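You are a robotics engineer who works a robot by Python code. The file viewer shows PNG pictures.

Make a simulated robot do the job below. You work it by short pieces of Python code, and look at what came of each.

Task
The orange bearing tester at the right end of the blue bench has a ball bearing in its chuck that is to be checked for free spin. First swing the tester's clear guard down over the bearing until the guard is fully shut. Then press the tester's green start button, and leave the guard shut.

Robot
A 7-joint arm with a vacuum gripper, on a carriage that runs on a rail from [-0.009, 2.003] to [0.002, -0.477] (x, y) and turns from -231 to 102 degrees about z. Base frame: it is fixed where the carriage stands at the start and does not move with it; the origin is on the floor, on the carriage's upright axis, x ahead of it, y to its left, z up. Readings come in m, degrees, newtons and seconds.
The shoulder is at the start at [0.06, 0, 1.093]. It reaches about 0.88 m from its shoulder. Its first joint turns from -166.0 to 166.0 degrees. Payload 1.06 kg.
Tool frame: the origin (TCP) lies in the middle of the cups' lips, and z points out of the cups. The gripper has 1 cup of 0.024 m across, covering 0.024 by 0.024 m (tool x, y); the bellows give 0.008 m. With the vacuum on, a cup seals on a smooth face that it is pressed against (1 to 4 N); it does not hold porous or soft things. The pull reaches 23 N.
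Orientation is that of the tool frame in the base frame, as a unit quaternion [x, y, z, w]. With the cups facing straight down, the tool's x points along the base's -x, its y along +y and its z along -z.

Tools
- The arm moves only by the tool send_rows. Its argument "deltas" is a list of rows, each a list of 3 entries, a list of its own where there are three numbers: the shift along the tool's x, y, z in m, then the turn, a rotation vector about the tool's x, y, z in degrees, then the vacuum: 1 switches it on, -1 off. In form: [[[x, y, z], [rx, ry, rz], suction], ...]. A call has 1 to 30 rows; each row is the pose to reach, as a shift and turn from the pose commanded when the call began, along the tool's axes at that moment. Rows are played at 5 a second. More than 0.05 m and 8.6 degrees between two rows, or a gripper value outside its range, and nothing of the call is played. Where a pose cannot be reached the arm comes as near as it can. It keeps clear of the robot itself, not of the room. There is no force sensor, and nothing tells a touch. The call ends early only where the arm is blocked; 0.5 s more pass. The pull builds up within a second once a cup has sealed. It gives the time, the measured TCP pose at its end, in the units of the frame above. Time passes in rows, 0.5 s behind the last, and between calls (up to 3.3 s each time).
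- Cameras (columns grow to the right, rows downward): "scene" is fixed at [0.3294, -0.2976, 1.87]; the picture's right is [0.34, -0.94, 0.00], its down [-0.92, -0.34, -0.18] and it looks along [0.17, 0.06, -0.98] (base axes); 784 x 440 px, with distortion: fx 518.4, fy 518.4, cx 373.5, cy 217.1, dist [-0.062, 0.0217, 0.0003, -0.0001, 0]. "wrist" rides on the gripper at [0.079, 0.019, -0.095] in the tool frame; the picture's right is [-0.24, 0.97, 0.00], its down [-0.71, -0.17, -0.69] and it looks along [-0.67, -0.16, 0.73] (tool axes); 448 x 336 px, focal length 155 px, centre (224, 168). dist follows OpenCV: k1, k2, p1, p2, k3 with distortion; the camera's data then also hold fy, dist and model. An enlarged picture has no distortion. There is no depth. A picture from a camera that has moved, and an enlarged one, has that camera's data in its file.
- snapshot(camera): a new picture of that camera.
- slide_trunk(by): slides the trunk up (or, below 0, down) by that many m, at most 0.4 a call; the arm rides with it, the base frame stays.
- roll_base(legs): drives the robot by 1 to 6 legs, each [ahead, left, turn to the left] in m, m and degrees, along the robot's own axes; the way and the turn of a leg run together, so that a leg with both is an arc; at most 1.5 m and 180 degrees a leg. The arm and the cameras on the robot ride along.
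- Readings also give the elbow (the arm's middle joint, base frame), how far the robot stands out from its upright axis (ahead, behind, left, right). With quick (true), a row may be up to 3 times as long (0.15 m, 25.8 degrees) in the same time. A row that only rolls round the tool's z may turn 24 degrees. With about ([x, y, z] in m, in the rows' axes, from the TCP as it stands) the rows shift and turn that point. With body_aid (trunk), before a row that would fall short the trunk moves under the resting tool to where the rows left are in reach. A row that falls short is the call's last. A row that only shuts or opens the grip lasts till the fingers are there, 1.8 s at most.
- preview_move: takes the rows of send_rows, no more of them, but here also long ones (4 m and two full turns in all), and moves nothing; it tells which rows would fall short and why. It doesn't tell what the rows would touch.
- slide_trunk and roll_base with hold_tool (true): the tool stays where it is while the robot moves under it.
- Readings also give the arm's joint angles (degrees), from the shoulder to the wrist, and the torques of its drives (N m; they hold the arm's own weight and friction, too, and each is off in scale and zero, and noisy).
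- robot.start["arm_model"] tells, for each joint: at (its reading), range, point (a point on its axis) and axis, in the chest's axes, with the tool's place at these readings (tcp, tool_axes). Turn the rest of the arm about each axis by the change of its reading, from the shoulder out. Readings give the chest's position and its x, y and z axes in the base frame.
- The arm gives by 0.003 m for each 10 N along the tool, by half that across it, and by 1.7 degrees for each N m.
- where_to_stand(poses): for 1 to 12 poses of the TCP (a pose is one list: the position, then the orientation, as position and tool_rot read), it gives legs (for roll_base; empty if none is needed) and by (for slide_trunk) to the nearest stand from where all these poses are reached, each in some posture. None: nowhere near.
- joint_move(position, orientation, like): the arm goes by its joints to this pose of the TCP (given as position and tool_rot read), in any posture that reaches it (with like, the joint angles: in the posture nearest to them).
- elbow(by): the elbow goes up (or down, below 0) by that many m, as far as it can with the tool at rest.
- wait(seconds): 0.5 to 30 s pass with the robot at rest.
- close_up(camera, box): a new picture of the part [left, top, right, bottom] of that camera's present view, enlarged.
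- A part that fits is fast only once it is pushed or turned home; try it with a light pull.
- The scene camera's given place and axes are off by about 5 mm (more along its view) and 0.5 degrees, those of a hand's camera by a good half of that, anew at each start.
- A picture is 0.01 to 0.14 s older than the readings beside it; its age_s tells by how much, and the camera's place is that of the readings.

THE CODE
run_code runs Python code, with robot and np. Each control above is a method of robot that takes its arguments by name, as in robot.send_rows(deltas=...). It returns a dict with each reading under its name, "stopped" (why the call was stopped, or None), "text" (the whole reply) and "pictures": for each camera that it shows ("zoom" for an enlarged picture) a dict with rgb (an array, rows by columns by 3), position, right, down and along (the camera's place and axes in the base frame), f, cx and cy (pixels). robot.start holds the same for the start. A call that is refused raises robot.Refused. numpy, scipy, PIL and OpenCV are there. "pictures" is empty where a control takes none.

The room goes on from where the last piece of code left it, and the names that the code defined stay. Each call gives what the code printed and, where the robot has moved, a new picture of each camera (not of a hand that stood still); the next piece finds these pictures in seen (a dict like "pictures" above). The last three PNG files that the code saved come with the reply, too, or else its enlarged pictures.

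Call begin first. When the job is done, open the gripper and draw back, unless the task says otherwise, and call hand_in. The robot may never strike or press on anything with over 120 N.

Request:
begin()

```text
The code runs in /workdir/runs/start0.
clock: 0.0
position: [0.1522, -0.3538, 1.2432]
tool_rot: [0.0, 1.0, 0.0, 0.0]
joint angles: [61.2, -3.5, -13.6, 97.2, -0.8, 86.2, -74.7]
joint torques: [0.34, -6.51, -0.05, -7.06, 0.01, 0.03, 0.01]
elbow: [0.06, -0.0166, 1.4278]
trunk travel left (down, up): [-0.5, 0.09]
robot x, y, heading: [0.0003, -0.0009, 0.1]
stands out: [0.219, 0.223, 2.214, 0.687]
chest position: [-0.0018, 0.0003, 1.0928]
chest axes: [[1.0, 0.0, 0.0], [0.0, 1.0, 0.0], [0.0, 0.0, 1.0]]
at 0 s; pictures: scene, wrist
```

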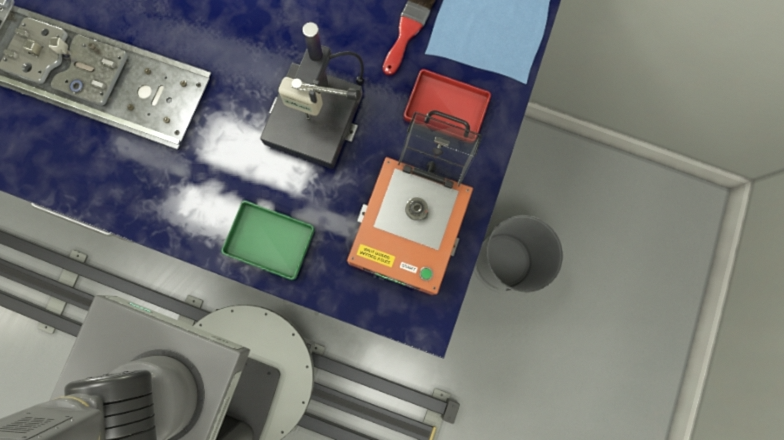

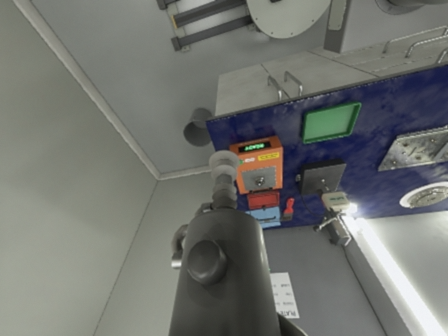

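```python
import json
print(robot.start.keys())
print(robot.start['text'])
print(robot.start['arm_model'])
for k,v in robot.start['pictures'].items():
    print(k,{a:(b if a!='rgb' else b.shape) for a,b in v.items()})
r=robot.close_up(camera='scene',box=[330,90,510,310])
print(r['text'])
r=robot.close_up(camera='scene',box=[390,100,490,200])
r=robot.close_up(camera='wrist',box=[210,120,310,240])
```

```text
dict_keys(['stopped', 'text', 'clock', 'position', 'tool_rot', 'joint angles', 'joint torques', 'elbow', 'trunk travel left (down, up)', 'robot x, y, heading', 'stands out', 'chest position', 'chest axes', 'pictures', 'arm_model'])
clock: 0.0
position: [0.1522, -0.3538, 1.2432]
tool_rot: [0.0, 1.0, 0.0, 0.0]
joint angles: [61.2, -3.5, -13.6, 97.2, -0.8, 86.2, -74.7]
joint torques: [0.34, -6.51, -0.05, -7.06, 0.01, 0.03, 0.01]
elbow: [0.06, -0.0166, 1.4278]
trunk travel left (down, up): [-0.5, 0.09]
robot x, y, heading: [0.0003, -0.0009, 0.1]
stands out: [0.219, 0.223, 2.214, 0.687]
chest position: [-0.0018, 0.0003, 1.0928]
chest axes: [[1.0, 0.0, 0.0], [0.0, 1.0, 0.0], [0.0, 0.0, 1.0]]
{'at': [61.17, -3.48, -13.56, 97.19, -0.82, 86.18, -74.65], 'range': [[-164.0, 164.0], [-84.0, 118.0], [-147.0, 147.0], [2.0, 147.0], [-164.0, 164.0], [-115.0, 115.0], [-172.0, 172.0]], 'point': [[0.06, 0.0, -0.1637], [0.06, 0.0, 0.0], [0.0571, 0.0053, 0.0992], [0.06, -0.018, 0.3329], [0.0895, -0.1276, 0.3624], [0.152, -0.355, 0.3467], [0.152, -0.3551, 0.2767]], 'axis': [[0.0, 0.0, -1.0], [0.8761, 0.4822, 0.0], [-0.0292, 0.0531, 0.9982], [0.9645, 0.2637, 0.0142], [0.2641, -0.9622, -0.0665], [0.9643, 0.2646, 0.0], [0.0, 0.0, -1.0]], 'slides': [False, False, False, False, False, False, False], 'tcp': [0.152, -0.3551, 0.1487], 'tool_axes': [[-1.0, 0.0001, 0.0], [0.0001, 1.0, 0.0], [0.0, 0.0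, -1.0]]}
scene {'position': array([ 0.3294, -0.2976,  1.87  ]), 'right': array([ 0.3438, -0.939 ,  0.    ]), 'down': array([-0.9241, -0.3383, -0.1776]), 'along': array([ 0.1667,  0.061 , -0.9841]), 'f': 518.4, 'cx': 373.5, 'cy': 217.1, 'fy': 518.4, 'dist': array([-0.062 ,  0.0217,  0.0003, -0.0001,  0.    ]), 'model': 'radial', 'age_s': 0.08, 'rgb': (440, 784, 3)}
wrist {'position': array([ 0.0731, -0.3352,  1.3363]), 'right': array([ 2.363e-01,  9.716e-01, -6.000e-04]), 'down': array([ 0.7069, -0.1715,  0.6862]), 'along': array([ 0.6666, -0.1626, -0.7274]), 'f': 155.2, 'cx': 224.0, 'cy': 168.0, 'age_s': 0.044, 'rgb': (336, 448, 3)}
2.00 times; it has an f, cx and cy of its own
at 0 s; pictures: 002_zoom.png, 003_zoom.png, 004_zoom.png
```

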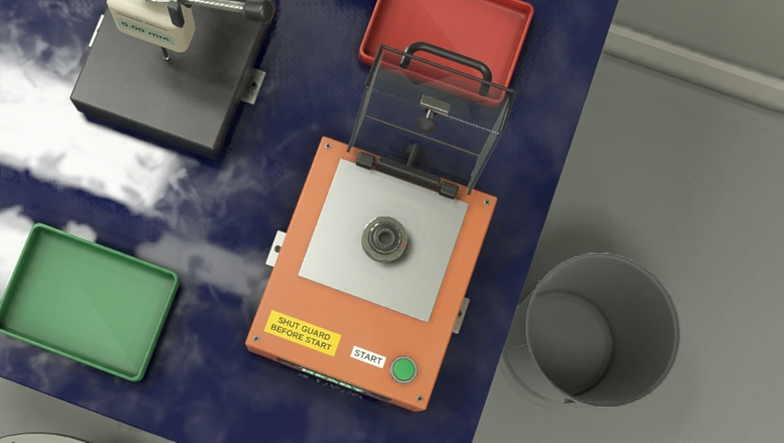

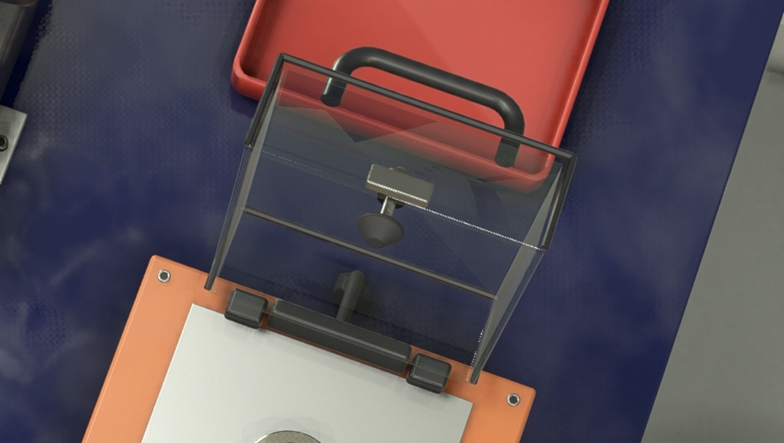

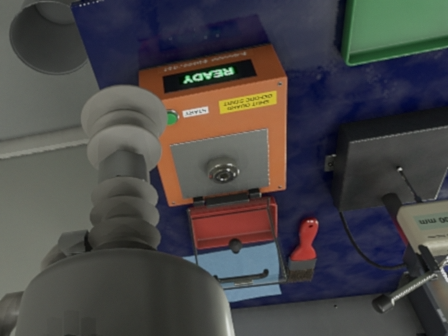

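```python
import cv2
from PIL import Image
from scipy.spatial.transform import Rotation as R
def ray(p,u,v):
    if 'dist' in p and p.get('dist') is not None and np.any(p['dist']):
        K=np.array([[p['f'],0,p['cx']],[0,p.get('fy',p['f']),p['cy']],[0,0,1]])
        x,y=cv2.undistortPoints(np.array([[[u,v]]],float),K,np.array(p['dist']))[0,0]
    else:
        x=(u-p['cx'])/p['f'];y=(v-p['cy'])/p.get('fy',p['f'])
    d=p['right']*x+p['down']*y+p['along']
    return np.array(p['position']),d/np.linalg.norm(d)
def proj(p,X):
    d=np.array(X)-p['position']
    x=d@p['right']/(d@p['along']);y=d@p['down']/(d@p['along'])
    if 'dist' in p and p.get('dist') is not None and np.any(p['dist']):
        k1,k2,p1,p2,k3=p['dist'];r2=x*x+y*y;c=1+k1*r2+k2*r2*r2+k3*r2**3
        x,y=x*c+2*p1*x*y+p2*(r2+2*x*x),y*c+p1*(r2+2*y*y)+2*p2*x*y
    return np.array([p['cx']+p['f']*x,p['cy']+p.get('fy',p['f'])*y])
def tri(obs):
    A=np.zeros((3,3));b=np.zeros(3);rs=[]
    for p,u,v in obs:
        o,d=ray(p,u,v);M=np.eye(3)-np.outer(d,d);A+=M;b+=M@o;rs.append((o,M))
    X=np.linalg.solve(A,b)
    return X,[round(float(np.linalg.norm(M@(X-o))),4) for o,M in rs]
def onz(p,u,v,z):
    o,d=ray(p,u,v);return o+d*(z-o[2])/d[2]
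def cu(cam,box):
    r=robot.close_up(camera=cam,box=box);return r['pictures']['zoom']
def save(p,name,s=1):
    im=Image.fromarray(np.asarray(p['rgb']).astype(np.uint8))
    if s!=1: im=im.resize((int(im.width*s),int(im.height*s)),Image.LANCZOS)
    im.save(name)
np.set_printoptions(precision=4,suppress=True)
S1=cu('scene',[340,150,480,300])
W1=cu('wrist',[228,135,298,205])
W2=cu('wrist',[228,175,298,230])
save(S1,'s1.png',1.5);save(W1,'w1.png',2);save(W2,'w2.png',2)
for p in (S1,W1,W2): print({a:(b if a!='rgb' else b.shape) for a,b in p.items()})
```

```text
{'position': array([ 0.3294, -0.2976,  1.87  ]), 'right': array([ 0.3438, -0.939 ,  0.    ]), 'down': array([-0.9241, -0.3383, -0.1776]), 'along': array([ 0.1667,  0.061 , -0.9841]), 'f': 1526.1, 'cx': 283.9, 'cy': 198.3, 'age_s': 0.08, 'rgb': (443, 784, 3)}
{'position': array([ 0.0731, -0.3352,  1.3363]), 'right': array([ 0.2363,  0.9716, -0.0006]), 'down': array([ 0.7069, -0.1715,  0.6862]), 'along': array([ 0.6666, -0.1626, -0.7274]), 'f': 744.9, 'cx': 36.8, 'cy': 158.4, 'age_s': 0.044, 'rgb': (336, 448, 3)}
{'position': array([ 0.0731, -0.3352,  1.3363]), 'right': array([ 0.2363,  0.9716, -0.0006]), 'down': array([ 0.7069, -0.1715,  0.6862]), 'along': array([ 0.6666, -0.1626, -0.7274]), 'f': 948.1, 'cx': -14.3, 'cy': -42.8, 'age_s': 0.044, 'rgb': (336, 448, 3)}
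at 0 s; pictures: s1.png, w1.png, w2.png
```

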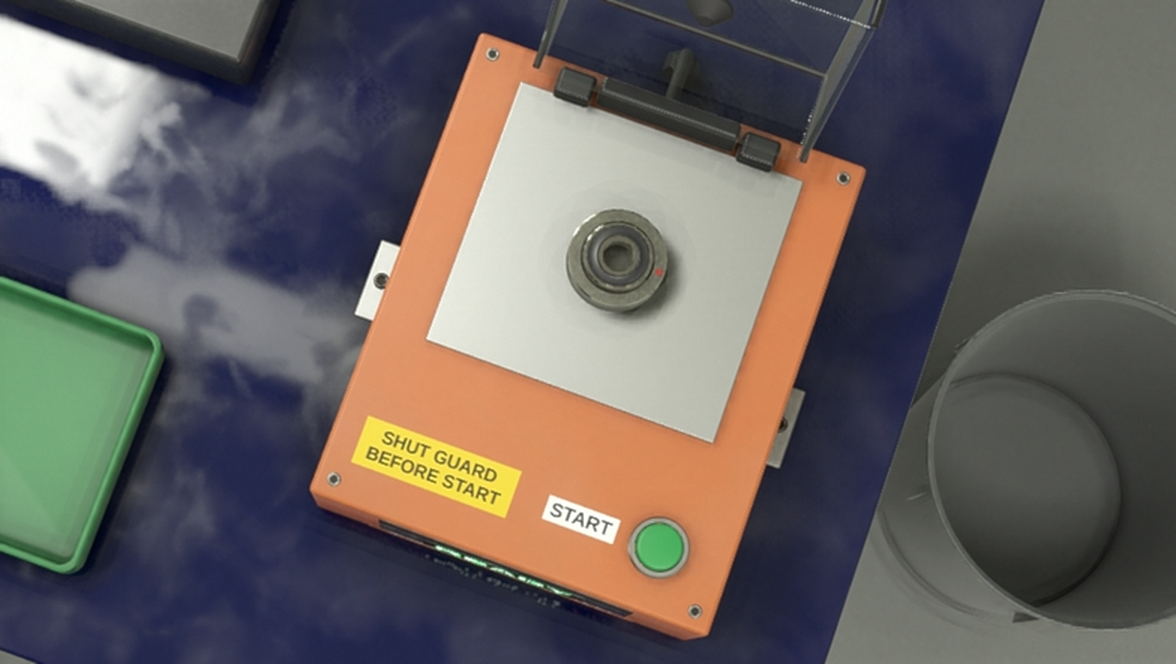

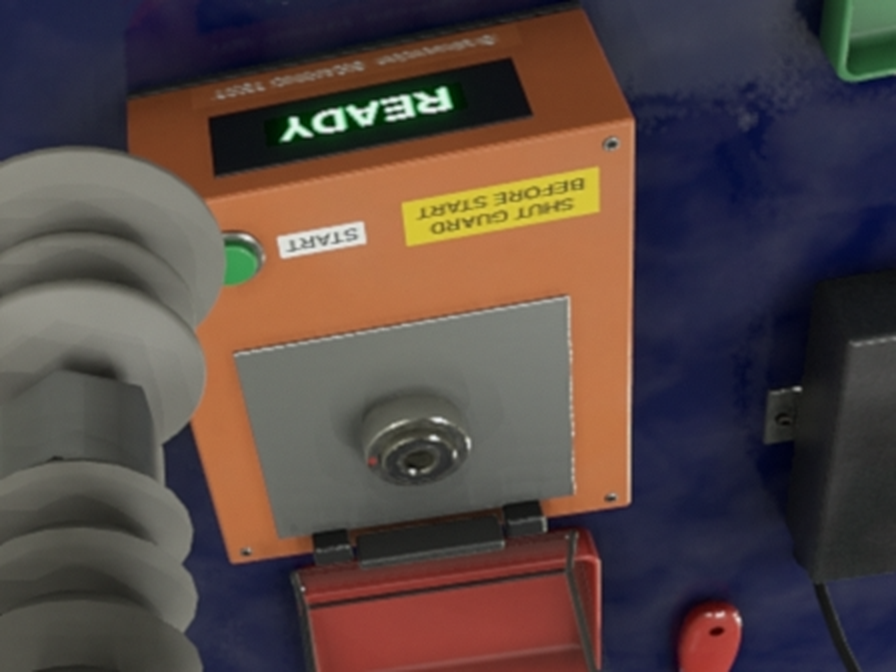

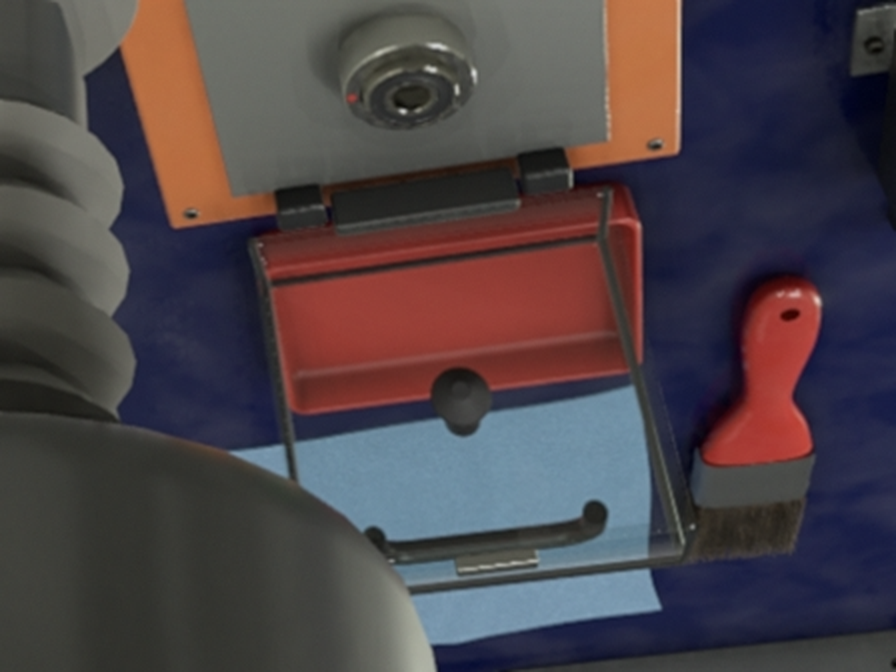

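```python
S2=cu('scene',[390,100,490,200]); save(S2,'s2.png',1.5)
def T(name,*obs):
    X,e=tri([(p,(u+.5)/s-.5,(v+.5)/s-.5) for p,s,u,v in obs]);print(name,X,e);return X
T('screwFL',(S1,1.5,334,479),(W1,2,611,144))
T('screwRL',(S1,1.5,492,54),(W1,2,611,497))
T('screwRR',(S1,1.5,843,178),(W1,2,246,551))
T('plateFL',(S1,1.5,427,339),(W1,2,569,296))
T('plateFR',(S1,1.5,713,442),(W1,2,235,353))
T('button',(S1,1.5,659,546),(W1,2,233,260))
T('bearing',(S1,1.5,618,256),(W1,2,419,460))
T('hingeL',(S1,1.5,575,85),(W1,2,525,520))
T('hingeR',(S1,1.5,759,150),(W1,2,333,549))
T('g bottom L',(S2,1,208,288),(W2,2,606,193))
T('g bottom R',(S2,1,474,381),(W2,2,255,243))
T('g top L near',(S2,1,248,146),(W2,2,688,552))
T('knob',(S2,1,380,230),(W2,2,461,395))
T('handle foot L',(S2,1,331,98),(W2,2,594,514))
T('handle foot R',(S2,1,506,160),(W2,2,374,540))
T('rear top L',(S2,1,246,210),(W2,2,600,238))
T('rear top R',(S2,1,495,297),(W2,2,272,284))
T('catch',(S2,1,400,186),(W2,2,497,562))
```

```text
screwFL [ 0.4042 -0.2314  0.9368] [0.0011, 0.0011]
screwRL [ 0.5964 -0.2303  0.933 ] [0.0006, 0.0006]
screwRR [ 0.5961 -0.3859  0.9335] [0.0004, 0.0004]
plateFL [ 0.4715 -0.2465  0.9365] [0.0005, 0.0005]
plateFR [ 0.4715 -0.3703  0.9369] [0.0004, 0.0004]
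button [ 0.4235 -0.3633  0.9388] [0.0004, 0.0004]
bearing [ 0.5275 -0.3086  0.9552] [0.0002, 0.0002]
hingeL [ 0.5935 -0.2676  0.9407] [0.0001, 0.0001]
hingeR [ 0.5932 -0.3485  0.9414] [0.0003, 0.0003]
g bottom L [ 0.592  -0.2509  0.9532] [0.0005, 0.0005]
g bottom R [ 0.5924 -0.366   0.9528] [0.001, 0.001]
g top L near [ 0.6167 -0.2533  1.0642] [0.0016, 0.0016]
knob [ 0.6246 -0.3085  0.9994] [0.0004, 0.0004]
handle foot L [ 0.6593 -0.2734  1.0268] [0.0, 0.0]
handle foot R [ 0.6585 -0.3442  1.0274] [0.001, 0.001]
rear top L [ 0.633  -0.2523  0.9413] [0.0012, 0.0012]
rear top R [ 0.6333 -0.364   0.941 ] [0.0007, 0.0007]
catch [ 0.6236 -0.3089  1.0573] [0.0008, 0.0008]
at 0 s; pictures: s2.png
```

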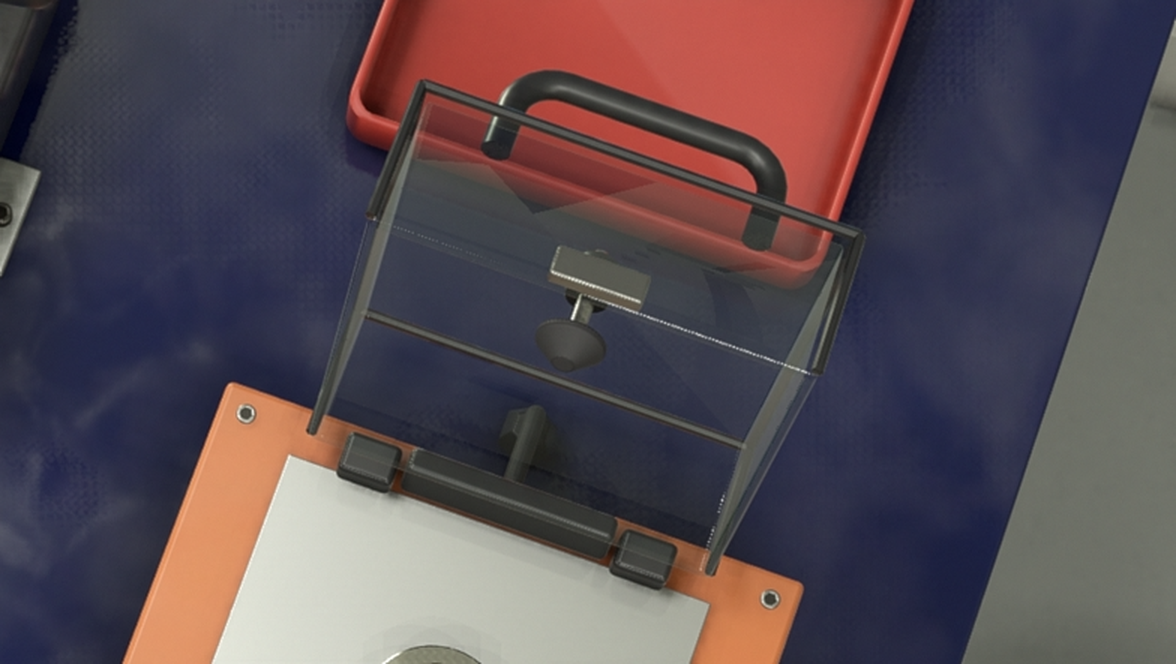

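```python
cmdP=np.array(robot.start['position'],float); cmdR=R.from_quat(robot.start['tool_rot'])
last=robot.start
def rows_for(poses,vac,dp=0.03,da=6.0,P0=None,R0=None):
    P0=cmdP if P0 is None else P0; R0=cmdR if R0 is None else R0
    out=[];p,r=P0,R0
    for P,Q in poses:
        P=np.array(P,float);rv=(r.inv()*Q).as_rotvec()
        n=int(max(1,np.ceil(np.linalg.norm(P-p)/dp-1e-6),np.ceil(np.degrees(np.linalg.norm(rv))/da-1e-6)))
        for i in range(1,n+1):
            out.append((p+(P-p)*i/n,r*R.from_rotvec(rv*i/n)))
        p,r=P,Q
    return out
def enc(seq,vac):
    return [[[float(a) for a in cmdR.inv().apply(P-cmdP)],[float(a) for a in np.degrees((cmdR.inv()*Q).as_rotvec())],vac] for P,Q in seq]
def show(r):
    print('t',r['clock'],'pos',r['position'],'q',r['tool_rot'],'stopped',r['stopped']);print(' j',r['joint angles'],'tq',r['joint torques'],'elbow',r['elbow'])
def go(poses,vac=-1,dp=0.03,da=6.0,verbose=False):
    global cmdP,cmdR,last
    seq=rows_for(poses,vac,dp,da)
    while seq:
        ch,seq=seq[:30],seq[30:]
        r=robot.send_rows(deltas=enc(ch,vac));last=r
        if r['stopped']:
            cmdP=np.array(r['position']);cmdR=R.from_quat(r['tool_rot']);print(r['text']);return r
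        cmdP,cmdR=ch[-1]
    if verbose: print(r['text'])
    else: show(r)
    print(' err',np.array(r['position'])-cmdP,np.degrees((R.from_quat(r['tool_rot'])*cmdR.inv()).as_rotvec()))
    return r
def prev(poses,dp=0.3,da=30):
    seq=rows_for(poses,-1,dp,da)
    print(robot.preview_move(deltas=enc(seq,-1))['text'])
DOWN=R.from_quat([0,1,0,0])
def ori(yaw,tilt=0):
    # yaw about base z from the default; then tilt about base y (tilt>0: cups point toward +x)
    return R.from_euler('y',-tilt,degrees=True)*R.from_euler('z',yaw,degrees=True)*DOWN
print(ori(90,0).as_matrix(),ori(90,30).as_matrix())
prev([((0.40,-0.45,1.24),ori(45)),((0.52,-0.50,1.12),ori(90))])
```

```text
[[-0. -1.  0.]
 [-1.  0.  0.]
 [-0.  0. -1.]] [[-0.    -0.866  0.5  ]
 [-1.     0.     0.   ]
 [-0.    -0.5   -0.866]]
would fall short: row 4 (row 4: the arm is stretched; short by 0.084 m and 22.0 degrees; no clear posture reaches the last pose from here; it does with the tool turned by [-21.0, -21.0, 0.0] degrees about the base axes; with body_aid the robot looks for a place from which the rows are in reach)
at 0 s; pictures: scene, wrist
```

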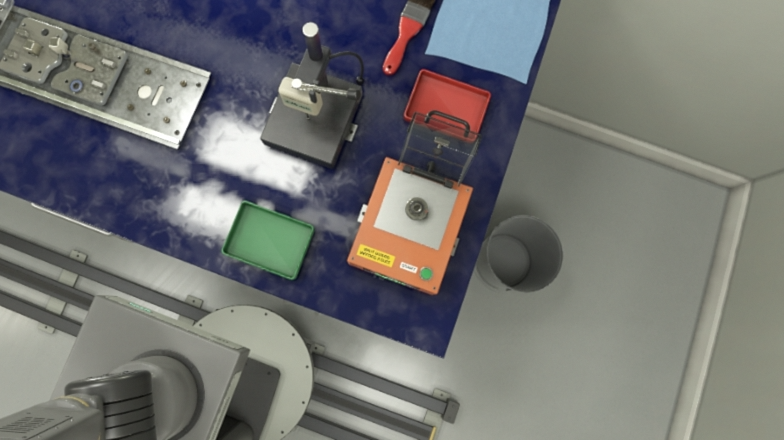

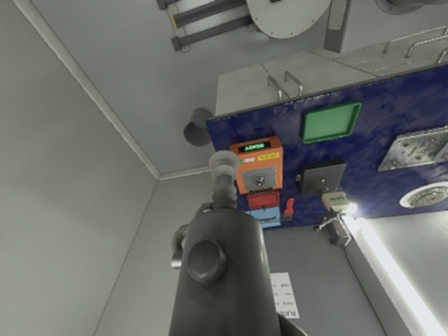

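```python
sc=robot.start['pictures']['scene']
print('floor corner',onz(sc,728,183,0),onz(sc,668,430,0),onz(sc,530,118,0))
print('bench corner',onz(sc,444,357,0.87))
def pose(P,Q): return [float(a) for a in P]+[float(a) for a in Q.as_quat()]
ps=[pose((0.645,-0.308,1.07),ori(90,-13)),pose((0.52,-0.50,1.12),ori(90)),pose((0.48,-0.308,0.99),ori(90,70)),pose((0.4235,-0.363,0.94),ori(90)),pose((0.52,-0.308,0.98),ori(90))]
print(robot.where_to_stand(poses=ps)['text'])
```

```text
floor corner [ 1.2346 -1.4041  0.    ] [ 0.29   -1.4091  0.    ] [ 1.2141 -0.6117  0.    ]
bench corner [ 0.2936 -0.4518  0.87  ]
legs: None
by: None
at 0 s; pictures: scene, wrist
```

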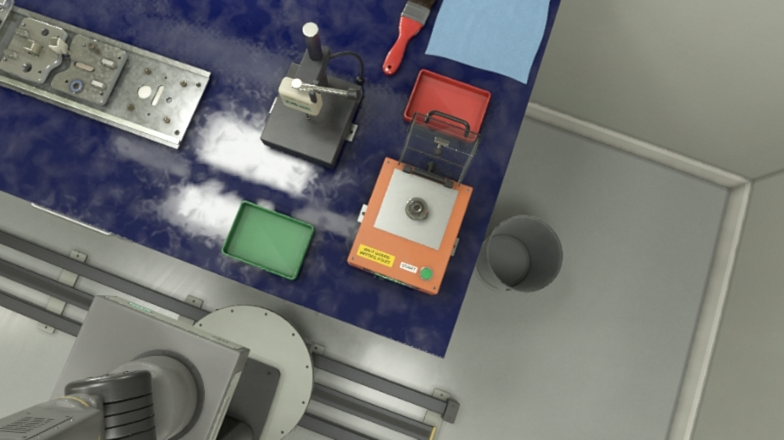

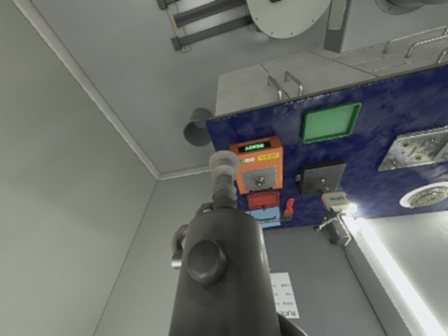

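```python
for p in ps:
    print(np.round(p,3),robot.where_to_stand(poses=[p])['text'].replace('\n',' | '))
for t in (-13,0,10,20):
    p=pose((0.645,-0.308,1.07),ori(90,t))
    print(t,robot.where_to_stand(poses=[p])['text'].replace('\n',' | '))
```

```text
[ 0.645 -0.308  1.07  -0.703  0.703  0.08  -0.08 ] legs: None | by: None
[ 0.52  -0.5    1.12  -0.707  0.707  0.     0.   ] legs: [[0.0013, -0.2956, 0.0]] | by: 0.0
[ 0.48  -0.308  0.99  -0.579  0.579 -0.406  0.406] legs: [] | by: 0.0
[ 0.424 -0.363  0.94  -0.707  0.707  0.     0.   ] legs: [] | by: 0.0
[ 0.52  -0.308  0.98  -0.707  0.707  0.     0.   ] legs: [[0.0003, -0.0699, 0.0]] | by: 0.0
-13 legs: None | by: None
0 legs: [[0.001, -0.2301, 0.0]] | by: 0.0
10 legs: [[0.001, -0.2301, 0.0]] | by: 0.0
20 legs: [[0.001, -0.2301, 0.0]] | by: 0.0
at 0 s; pictures: scene, wrist
```

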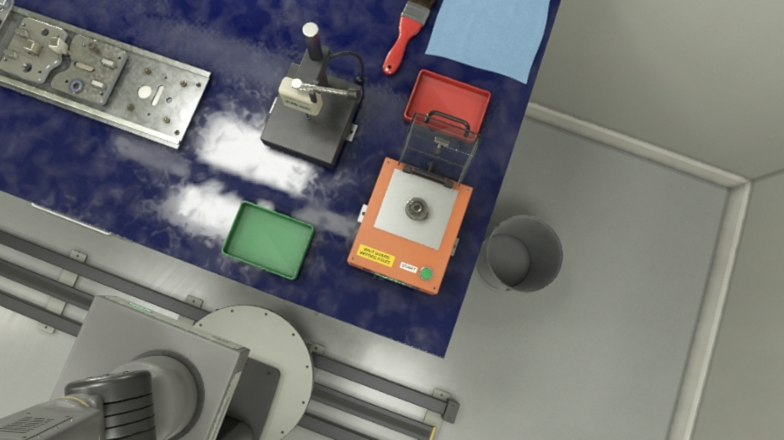

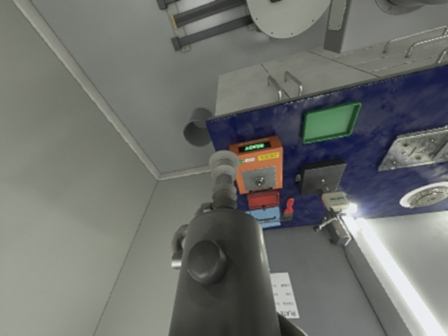

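```python
r=robot.slide_trunk(by=0.06);print(r['text'])
r=robot.roll_base(legs=[[0,-0.28,0]]);print(r['text'])
last=r;cmdP=np.array(r['position']);cmdR=R.from_quat(r['tool_rot'])
prev([((0.40,-0.55,1.27),ori(45)),((0.52,-0.50,1.12),ori(90))])
```

```text
clock: 1.3
position: [0.1527, -0.3549, 1.3015]
tool_rot: [0.0, 1.0, 0.0, 0.0]
joint angles: [61.3, -3.5, -13.4, 97.3, -0.8, 86.1, -74.7]
joint torques: [0.26, -5.94, -0.2, -7.2, 0.07, 0.08, -0.03]
elbow: [0.0619, -0.0169, 1.491]
trunk travel left (down, up): [-0.56, 0.03]
robot x, y, heading: [0.0003, -0.0009, 0.1]
stands out: [0.218, 0.223, 2.214, 0.687]
chest position: [-0.0002, 0.0001, 1.1541]
chest axes: [[1.0, 0.0, 0.0], [0.0, 1.0, 0.0], [0.0, 0.0, 1.0]]
clock: 3.1
position: [0.1553, -0.6348, 1.3019]
tool_rot: [-0.002, 1.0, 0.002, 0.0]
joint angles: [61.3, -3.4, -13.5, 97.2, -0.8, 86.2, -74.7]
joint torques: [0.22, -7.28, 0.13, -7.05, 0.04, 0.09, 0.0]
elbow: [0.0626, -0.2987, 1.4841]
trunk travel left (down, up): [-0.56, 0.03]
robot x, y, heading: [0.0031, -0.279, -0.2]
stands out: [0.218, 0.223, 2.492, 0.409]
chest position: [0.0014, -0.2799, 1.1537]
chest axes: [[1.0, 0.0032, 0.0], [-0.0032, 1.0, 0.0013], [0.0, -0.0013, 1.0]]
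every row is in reach
at 3 s; pictures: scene, wrist
```

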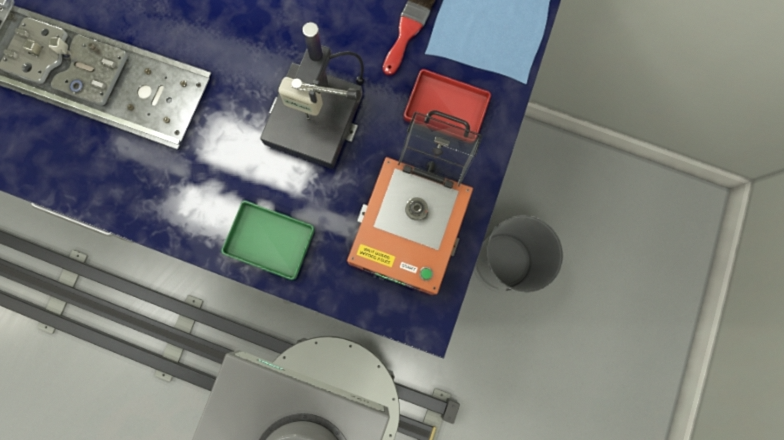

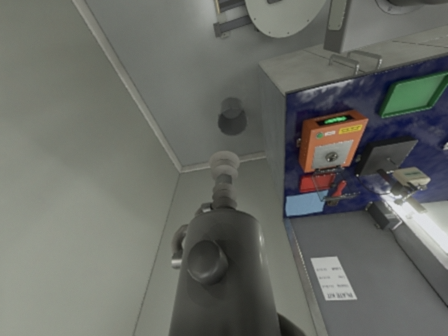

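```python
r=go([((0.40,-0.58,1.25),ori(45)),((0.50,-0.50,1.06),ori(90))])
```

```text
t 6.9 pos [0.4998, -0.4994, 1.0592] q [-0.706, 0.708, -0.002, -0.002] stopped None
 j [35.5, 28.0, 11.0, 98.0, -6.7, 54.5, -111.5] tq [0.03, -13.61, 0.87, -6.26, 0.12, -0.08, 0.03] elbow [0.2168, -0.3819, 1.4306]
 err [-0.0002  0.0006 -0.0008] [-0.3242 -0.     -0.1621]
at 7 s; pictures: scene, wrist
```

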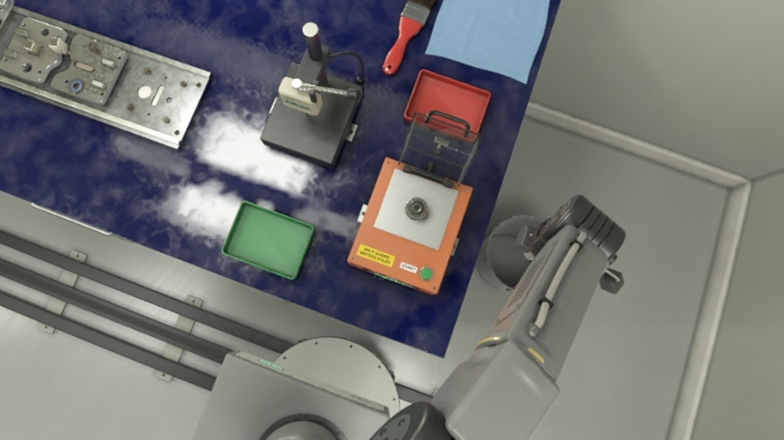

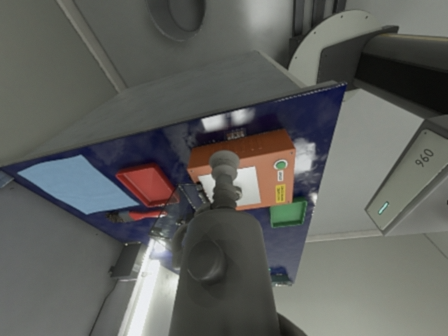

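```python
prev([((0.57,-0.50,0.98),ori(125))])
r=go([((0.57,-0.50,0.98),ori(125))])
w=r['pictures']['wrist'];c=proj(w,(0.63,-0.31,0.99));print(c,w['position'])
W3=cu('wrist',[int(c[0]-55),int(c[1]-55),int(c[0]+55),int(c[1]+55)]);save(W3,'w3.png',2.5)
S3=cu('scene',[490,170,650,330]);save(S3,'s3.png',1.5)
```

```text
every row is in reach
t 8.6 pos [0.568, -0.499, 0.9795] q [0.888, -0.46, -0.001, 0.0] stopped None
 j [35.4, 45.6, 17.2, 84.0, -15.4, 52.8, -138.7] tq [0.47, -16.28, 1.54, -5.91, 0.02, -0.08, 0.02] elbow [0.2829, -0.4188, 1.3609]
 err [-0.002   0.001  -0.0005] [0.0529 0.1016 0.2301]
Traceback (most recent call last):
  File "code9", line 4, in <module>
    w=r['pictures']['wrist'];c=proj(w,(0.63,-0.31,0.99));print(c,w['position'])
      ~~~~~~~~~~~~~^^^^^^^^^
KeyError: 'wrist'
at 9 s; pictures: scene, wrist
```

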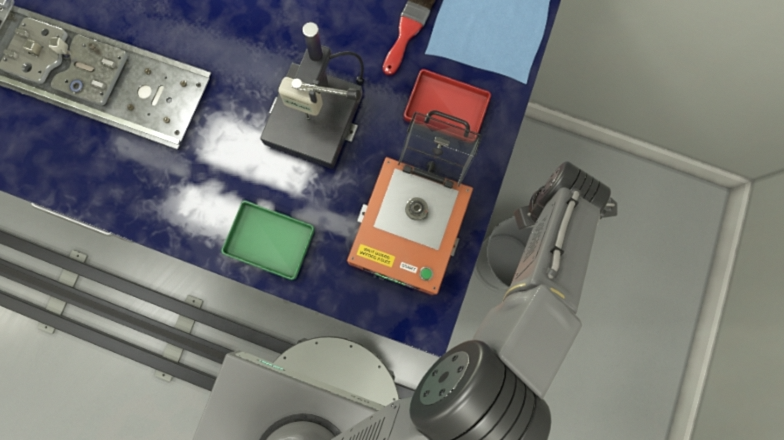

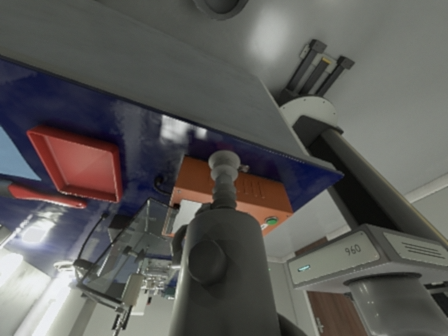

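```python
w=seen['wrist'];c=proj(w,(0.63,-0.31,0.99));print(c,w['position'])
W3=cu('wrist',[75,185,195,295]);save(W3,'w3.png',2.5)
S3=cu('scene',[490,140,650,260]);save(S3,'s3.png',1.5)
```

```text
[135.9235 246.306 ] [ 0.5986 -0.5745  1.0753]
at 9 s; pictures: w3.png, s3.png
```

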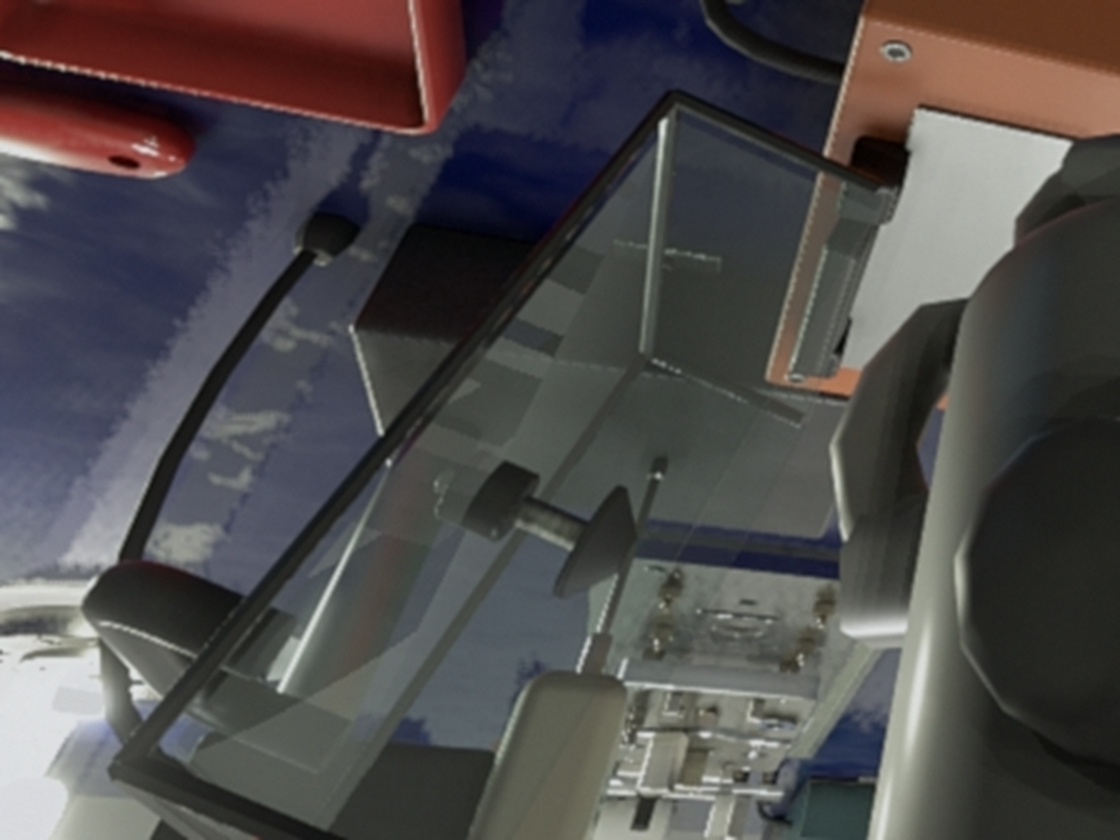

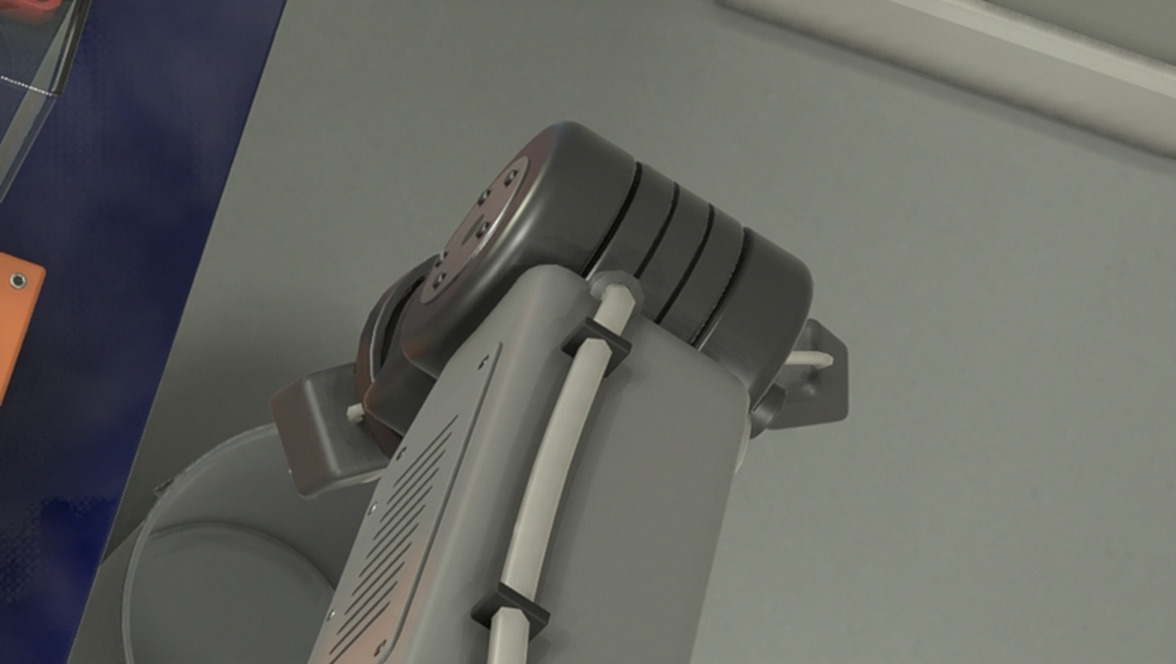

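```python
W4=cu('wrist',[70,235,180,320]);save(W4,'w4.png',2.5)
T('front top R',(S2,1,576,156),(W3,2.5,115,768))
T('rear top R',(S2,1,497,297),(W3,2.5,675,95))
T('rear bottom R',(S2,1,474,381),(W3,2.5,885,186))
T('rear top L',(S2,1,244,210),(W3,2.5,648,358))
T('screwRR',(S1,1.5,843,178),(W1,2,246,551),(W3,2.5,896,50))
T('screwRL',(S1,1.5,492,54),(W1,2,611,497),(W3,2.5,796,378))
T('plateRR',(S1,1.5,802,182),(W3,2.5,916,109))
im=np.asarray(seen['wrist']['rgb']);Image.fromarray(im.astype(np.uint8)).resize((1344,1008),Image.LANCZOS).save('wfull.png')
```

```text
front top R [ 0.6595 -0.368   1.047 ] [0.0019, 0.0019]
rear top R [ 0.6315 -0.3654  0.9426] [0.0016, 0.0016]
rear bottom R [ 0.5904 -0.3672  0.9538] [0.0017, 0.0017]
rear top L [ 0.6301 -0.2529  0.945 ] [0.0015, 0.0015]
screwRR [ 0.5944 -0.3856  0.9356] [0.0012, 0.0007, 0.0007]
screwRL [ 0.5943 -0.2306  0.935 ] [0.0016, 0.0007, 0.0014]
plateRR [ 0.5871 -0.3705  0.9375] [0.0004, 0.0004]
at 9 s; pictures: w4.png, wfull.png
```

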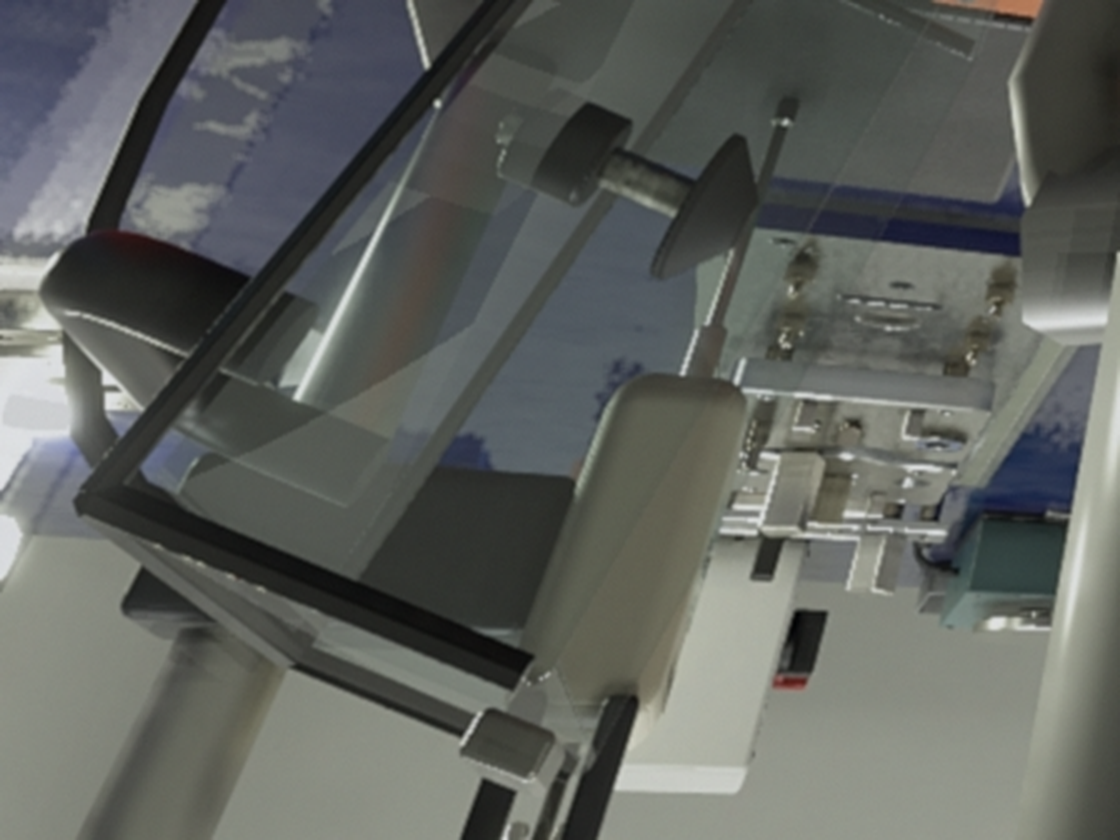

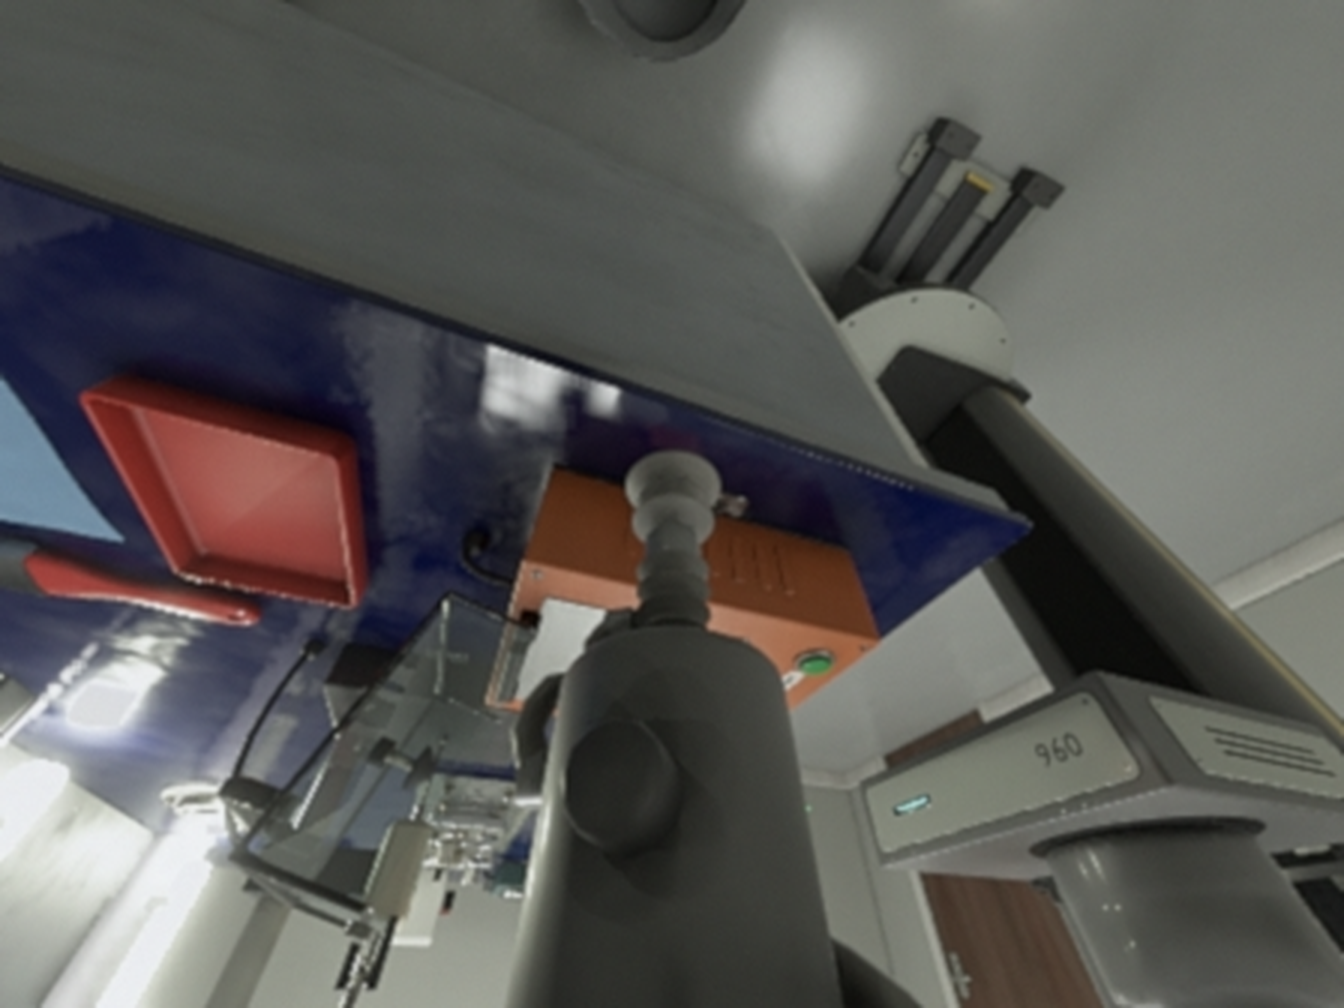

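```python
H=np.array([0.593,0.0,0.942])
def uv(th):
    t=np.radians(th);return np.array([-np.cos(t),0,np.sin(t)]),np.array([np.sin(t),0,np.cos(t)])
def gp(th,u,v,y):
    U,V=uv(th);return H+u*U+v*V+np.array([0,y,0])
def wallpose(th,off=0,v=0.018,y=-0.277,yaw=90):
    return gp(th,0.1205+off,v,y),ori(yaw,90-th)
r=go([((0.55,-0.50,1.13),ori(100)),((0.55,-0.40,1.16),ori(90))])
for yaw in (90,):
    prev([wallpose(105,0.04,yaw=yaw),wallpose(105,0,yaw=yaw)]+[wallpose(t,0,yaw=yaw) for t in range(100,-1,-5)])
```

```text
t 11.1 pos [0.5501, -0.3977, 1.1605] q [0.708, -0.707, 0.003, 0.002] stopped None
 j [25.6, 23.6, 15.4, 87.3, -7.0, 69.9, -99.0] tq [0.55, -12.73, 0.94, -7.07, 0.12, 0.1, -0.05] elbow [0.2149, -0.34, 1.443]
 err [0.0001 0.0023 0.0005] [-0.4049 -0.081   0.081 ]
would fall short: row 18, 19, 20, 21, 22, 23 (row 18: joint 4 at its end (1 is at the shoulder); short by 0.009 m and 4.0 degrees; another posture of the arm reaches the last pose; with body_aid the robot looks for a place from which the rows are in reach)
at 11 s; pictures: scene, wrist
```

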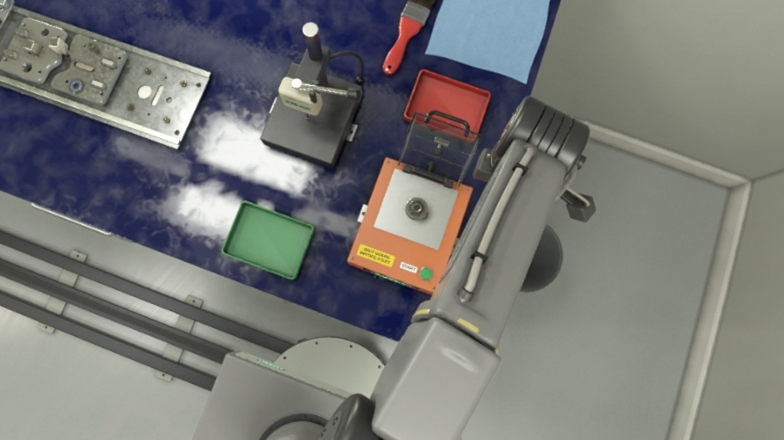

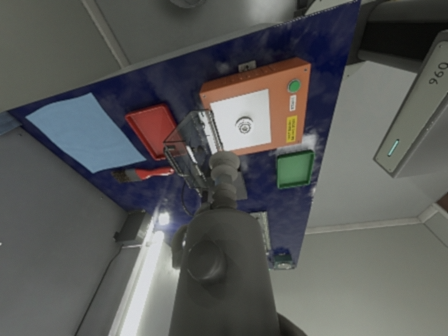

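```python
W5=cu('wrist',[150,100,240,200]);save(W5,'w5.png',2.5)
W6=cu('wrist',[190,55,320,165]);save(W6,'w6.png',2.5)
```

```text
at 11 s; pictures: w5.png, w6.png
```

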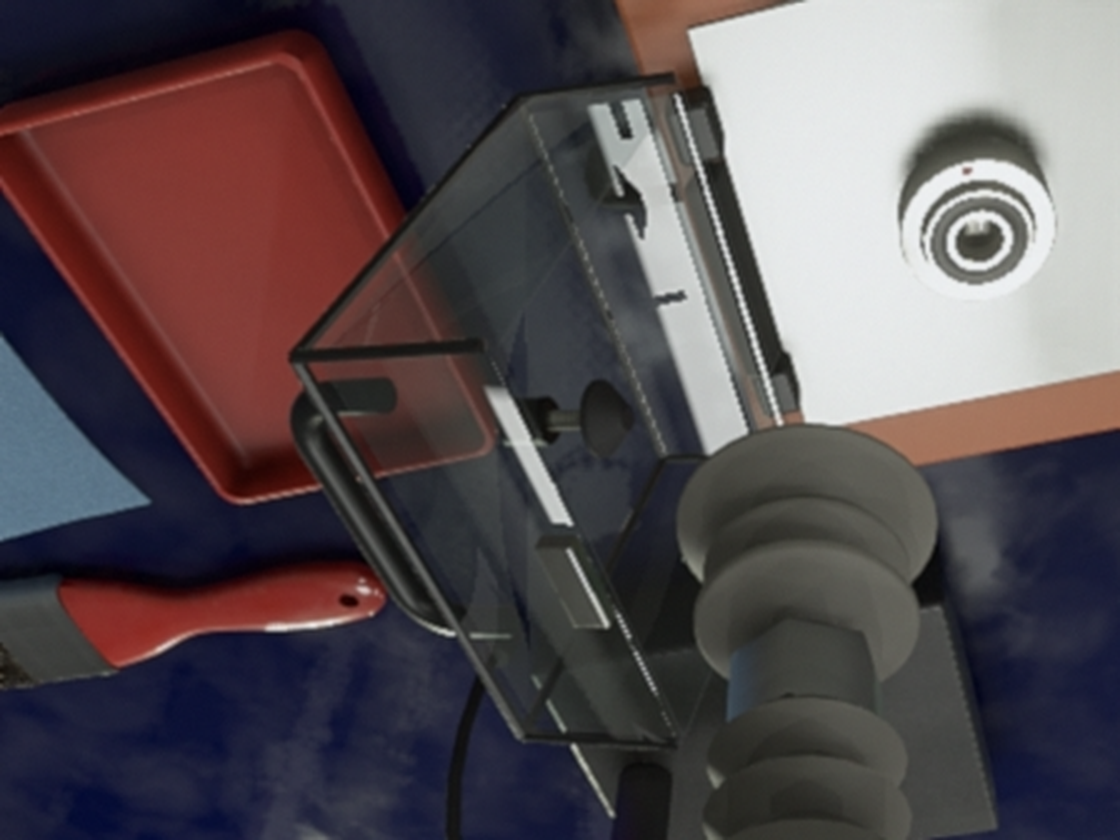

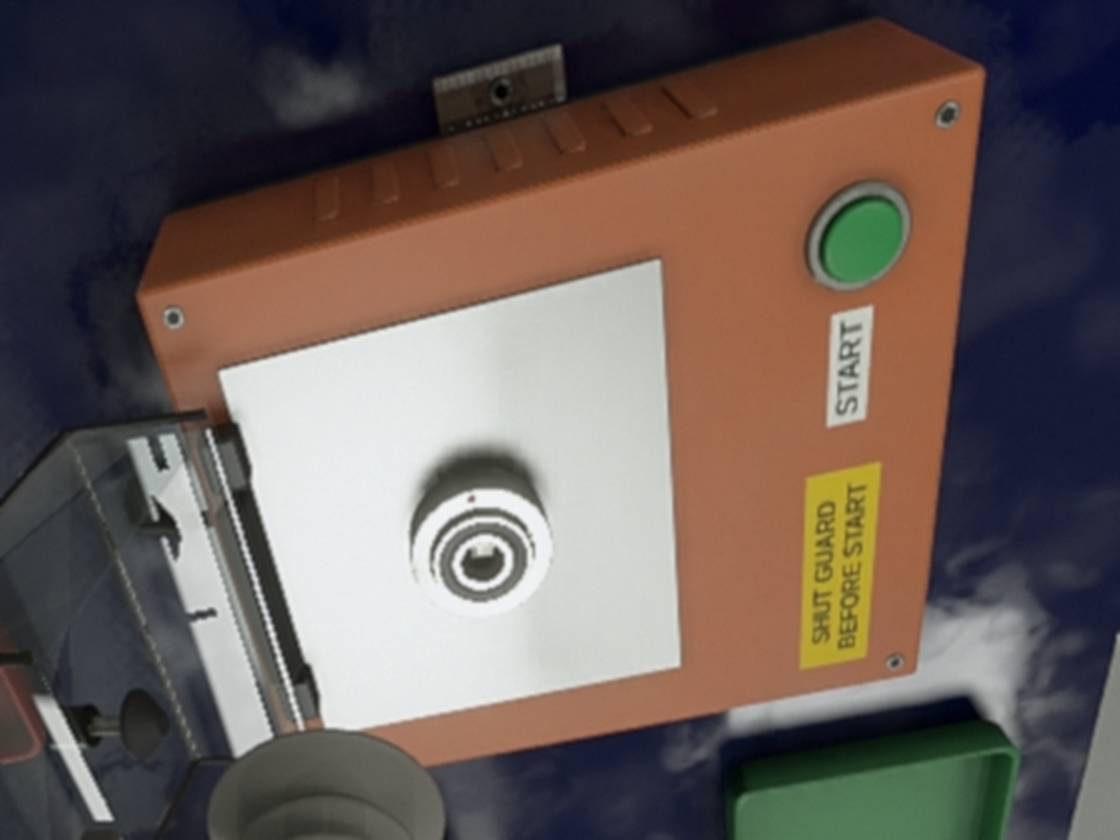

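```python
FTR=T('front top R',(S2,1.5,864,232),(W4,2.5,80,503),(W5,2.5,292,356))
T('front top R w',(W4,2.5,80,503),(W5,2.5,292,356))
FBR=T('front bot R',(S2,1.5,820,375),(W4,2.5,530,672),(W5,2.5,482,345))
T('front bot R w',(W4,2.5,530,672),(W5,2.5,482,345))
FTL=T('front top L',(S2,1.5,424,81),(W4,2.5,292,667),(W5,2.5,522,741))
FBL=T('front bot L',(S2,1.5,371,218),(W2,2,688,552),(W5,2.5,676,747))
RTR=T('rear top R',(S2,1,497,297),(W3,2.5,675,93),(W5,2.5,517,97))
RBR=T('rear bot R',(S2,1,474,381),(W3,2.5,885,186),(W5,2.5,673,78))
BTN=T('button',(S1,1.5,659,546),(W1,2,233,260),(W6,2.5,861,240))
T('screwFR',(S1,1.5,695,611),(W6,2.5,947,114))
T('screwFL',(S1,1.5,334,479),(W1,2,611,144),(W6,2.5,894,662))
T('screwRR',(S1,1.5,843,178),(W1,2,246,551),(W3,2.5,896,50),(W6,2.5,173,318))
T('plateFL',(S1,1.5,427,339),(W1,2,569,296),(W6,2.5,680,666))
T('plateFR',(S1,1.5,713,442),(W1,2,235,353),(W6,2.5,660,260))
T('tab bolt',(S1,1.5,783,426),(W6,2.5,501,92))
T('corner FR top',(S1,1.5,708,635),(W6,2.5,984,70))
T('catch R top',(S2,1.5,649,281),(W5,2.5,537,547))
T('hinge R',(S2,1.5,645,560),(W5,2.5,703,130),(W2,2,301,206))
```

```text
front top R [ 0.6591 -0.367   1.0471] [0.0029, 0.0012, 0.0018]
front top R w [ 0.6581 -0.366   1.0462] [0.0003, 0.0003]
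front bot R [ 0.6173 -0.3674  1.0574] [0.0018, 0.0012, 0.0012]
front bot R w [ 0.617  -0.3658  1.0565] [0.0002, 0.0002]
front top L [ 0.6585 -0.2505  1.0472] [0.003, 0.002, 0.0011]
front bot L [ 0.6167 -0.2536  1.0621] [0.0024, 0.0023, 0.0028]
rear top R [ 0.6313 -0.3656  0.9421] [0.0019, 0.0012, 0.0007]
rear bot R [ 0.5901 -0.3667  0.9538] [0.0019, 0.0016, 0.0008]
button [ 0.4237 -0.3636  0.9382] [0.0002, 0.0008, 0.0006]
screwFR [ 0.4043 -0.3862  0.9338] [0.0002, 0.0002]
screwFL [ 0.4045 -0.2317  0.9354] [0.0015, 0.0011, 0.001]
screwRR [ 0.5941 -0.3855  0.9357] [0.0014, 0.0006, 0.0005, 0.0006]
plateFL [ 0.4711 -0.2469  0.9365] [0.0009, 0.0004, 0.0009]
plateFR [ 0.4714 -0.3704  0.9368] [0.0003, 0.0005, 0.0002]
tab bolt [ 0.4993 -0.4023  0.8699] [0.0004, 0.0004]
corner FR top [ 0.3972 -0.3939  0.9346] [0.0006, 0.0006]
catch R top [ 0.625  -0.3209  1.0604] [0.0012, 0.0012]
hinge R [ 0.5899 -0.3484  0.9431] [0.0022, 0.0016, 0.0008]
at 11 s; pictures: none, as the robot has not moved
```

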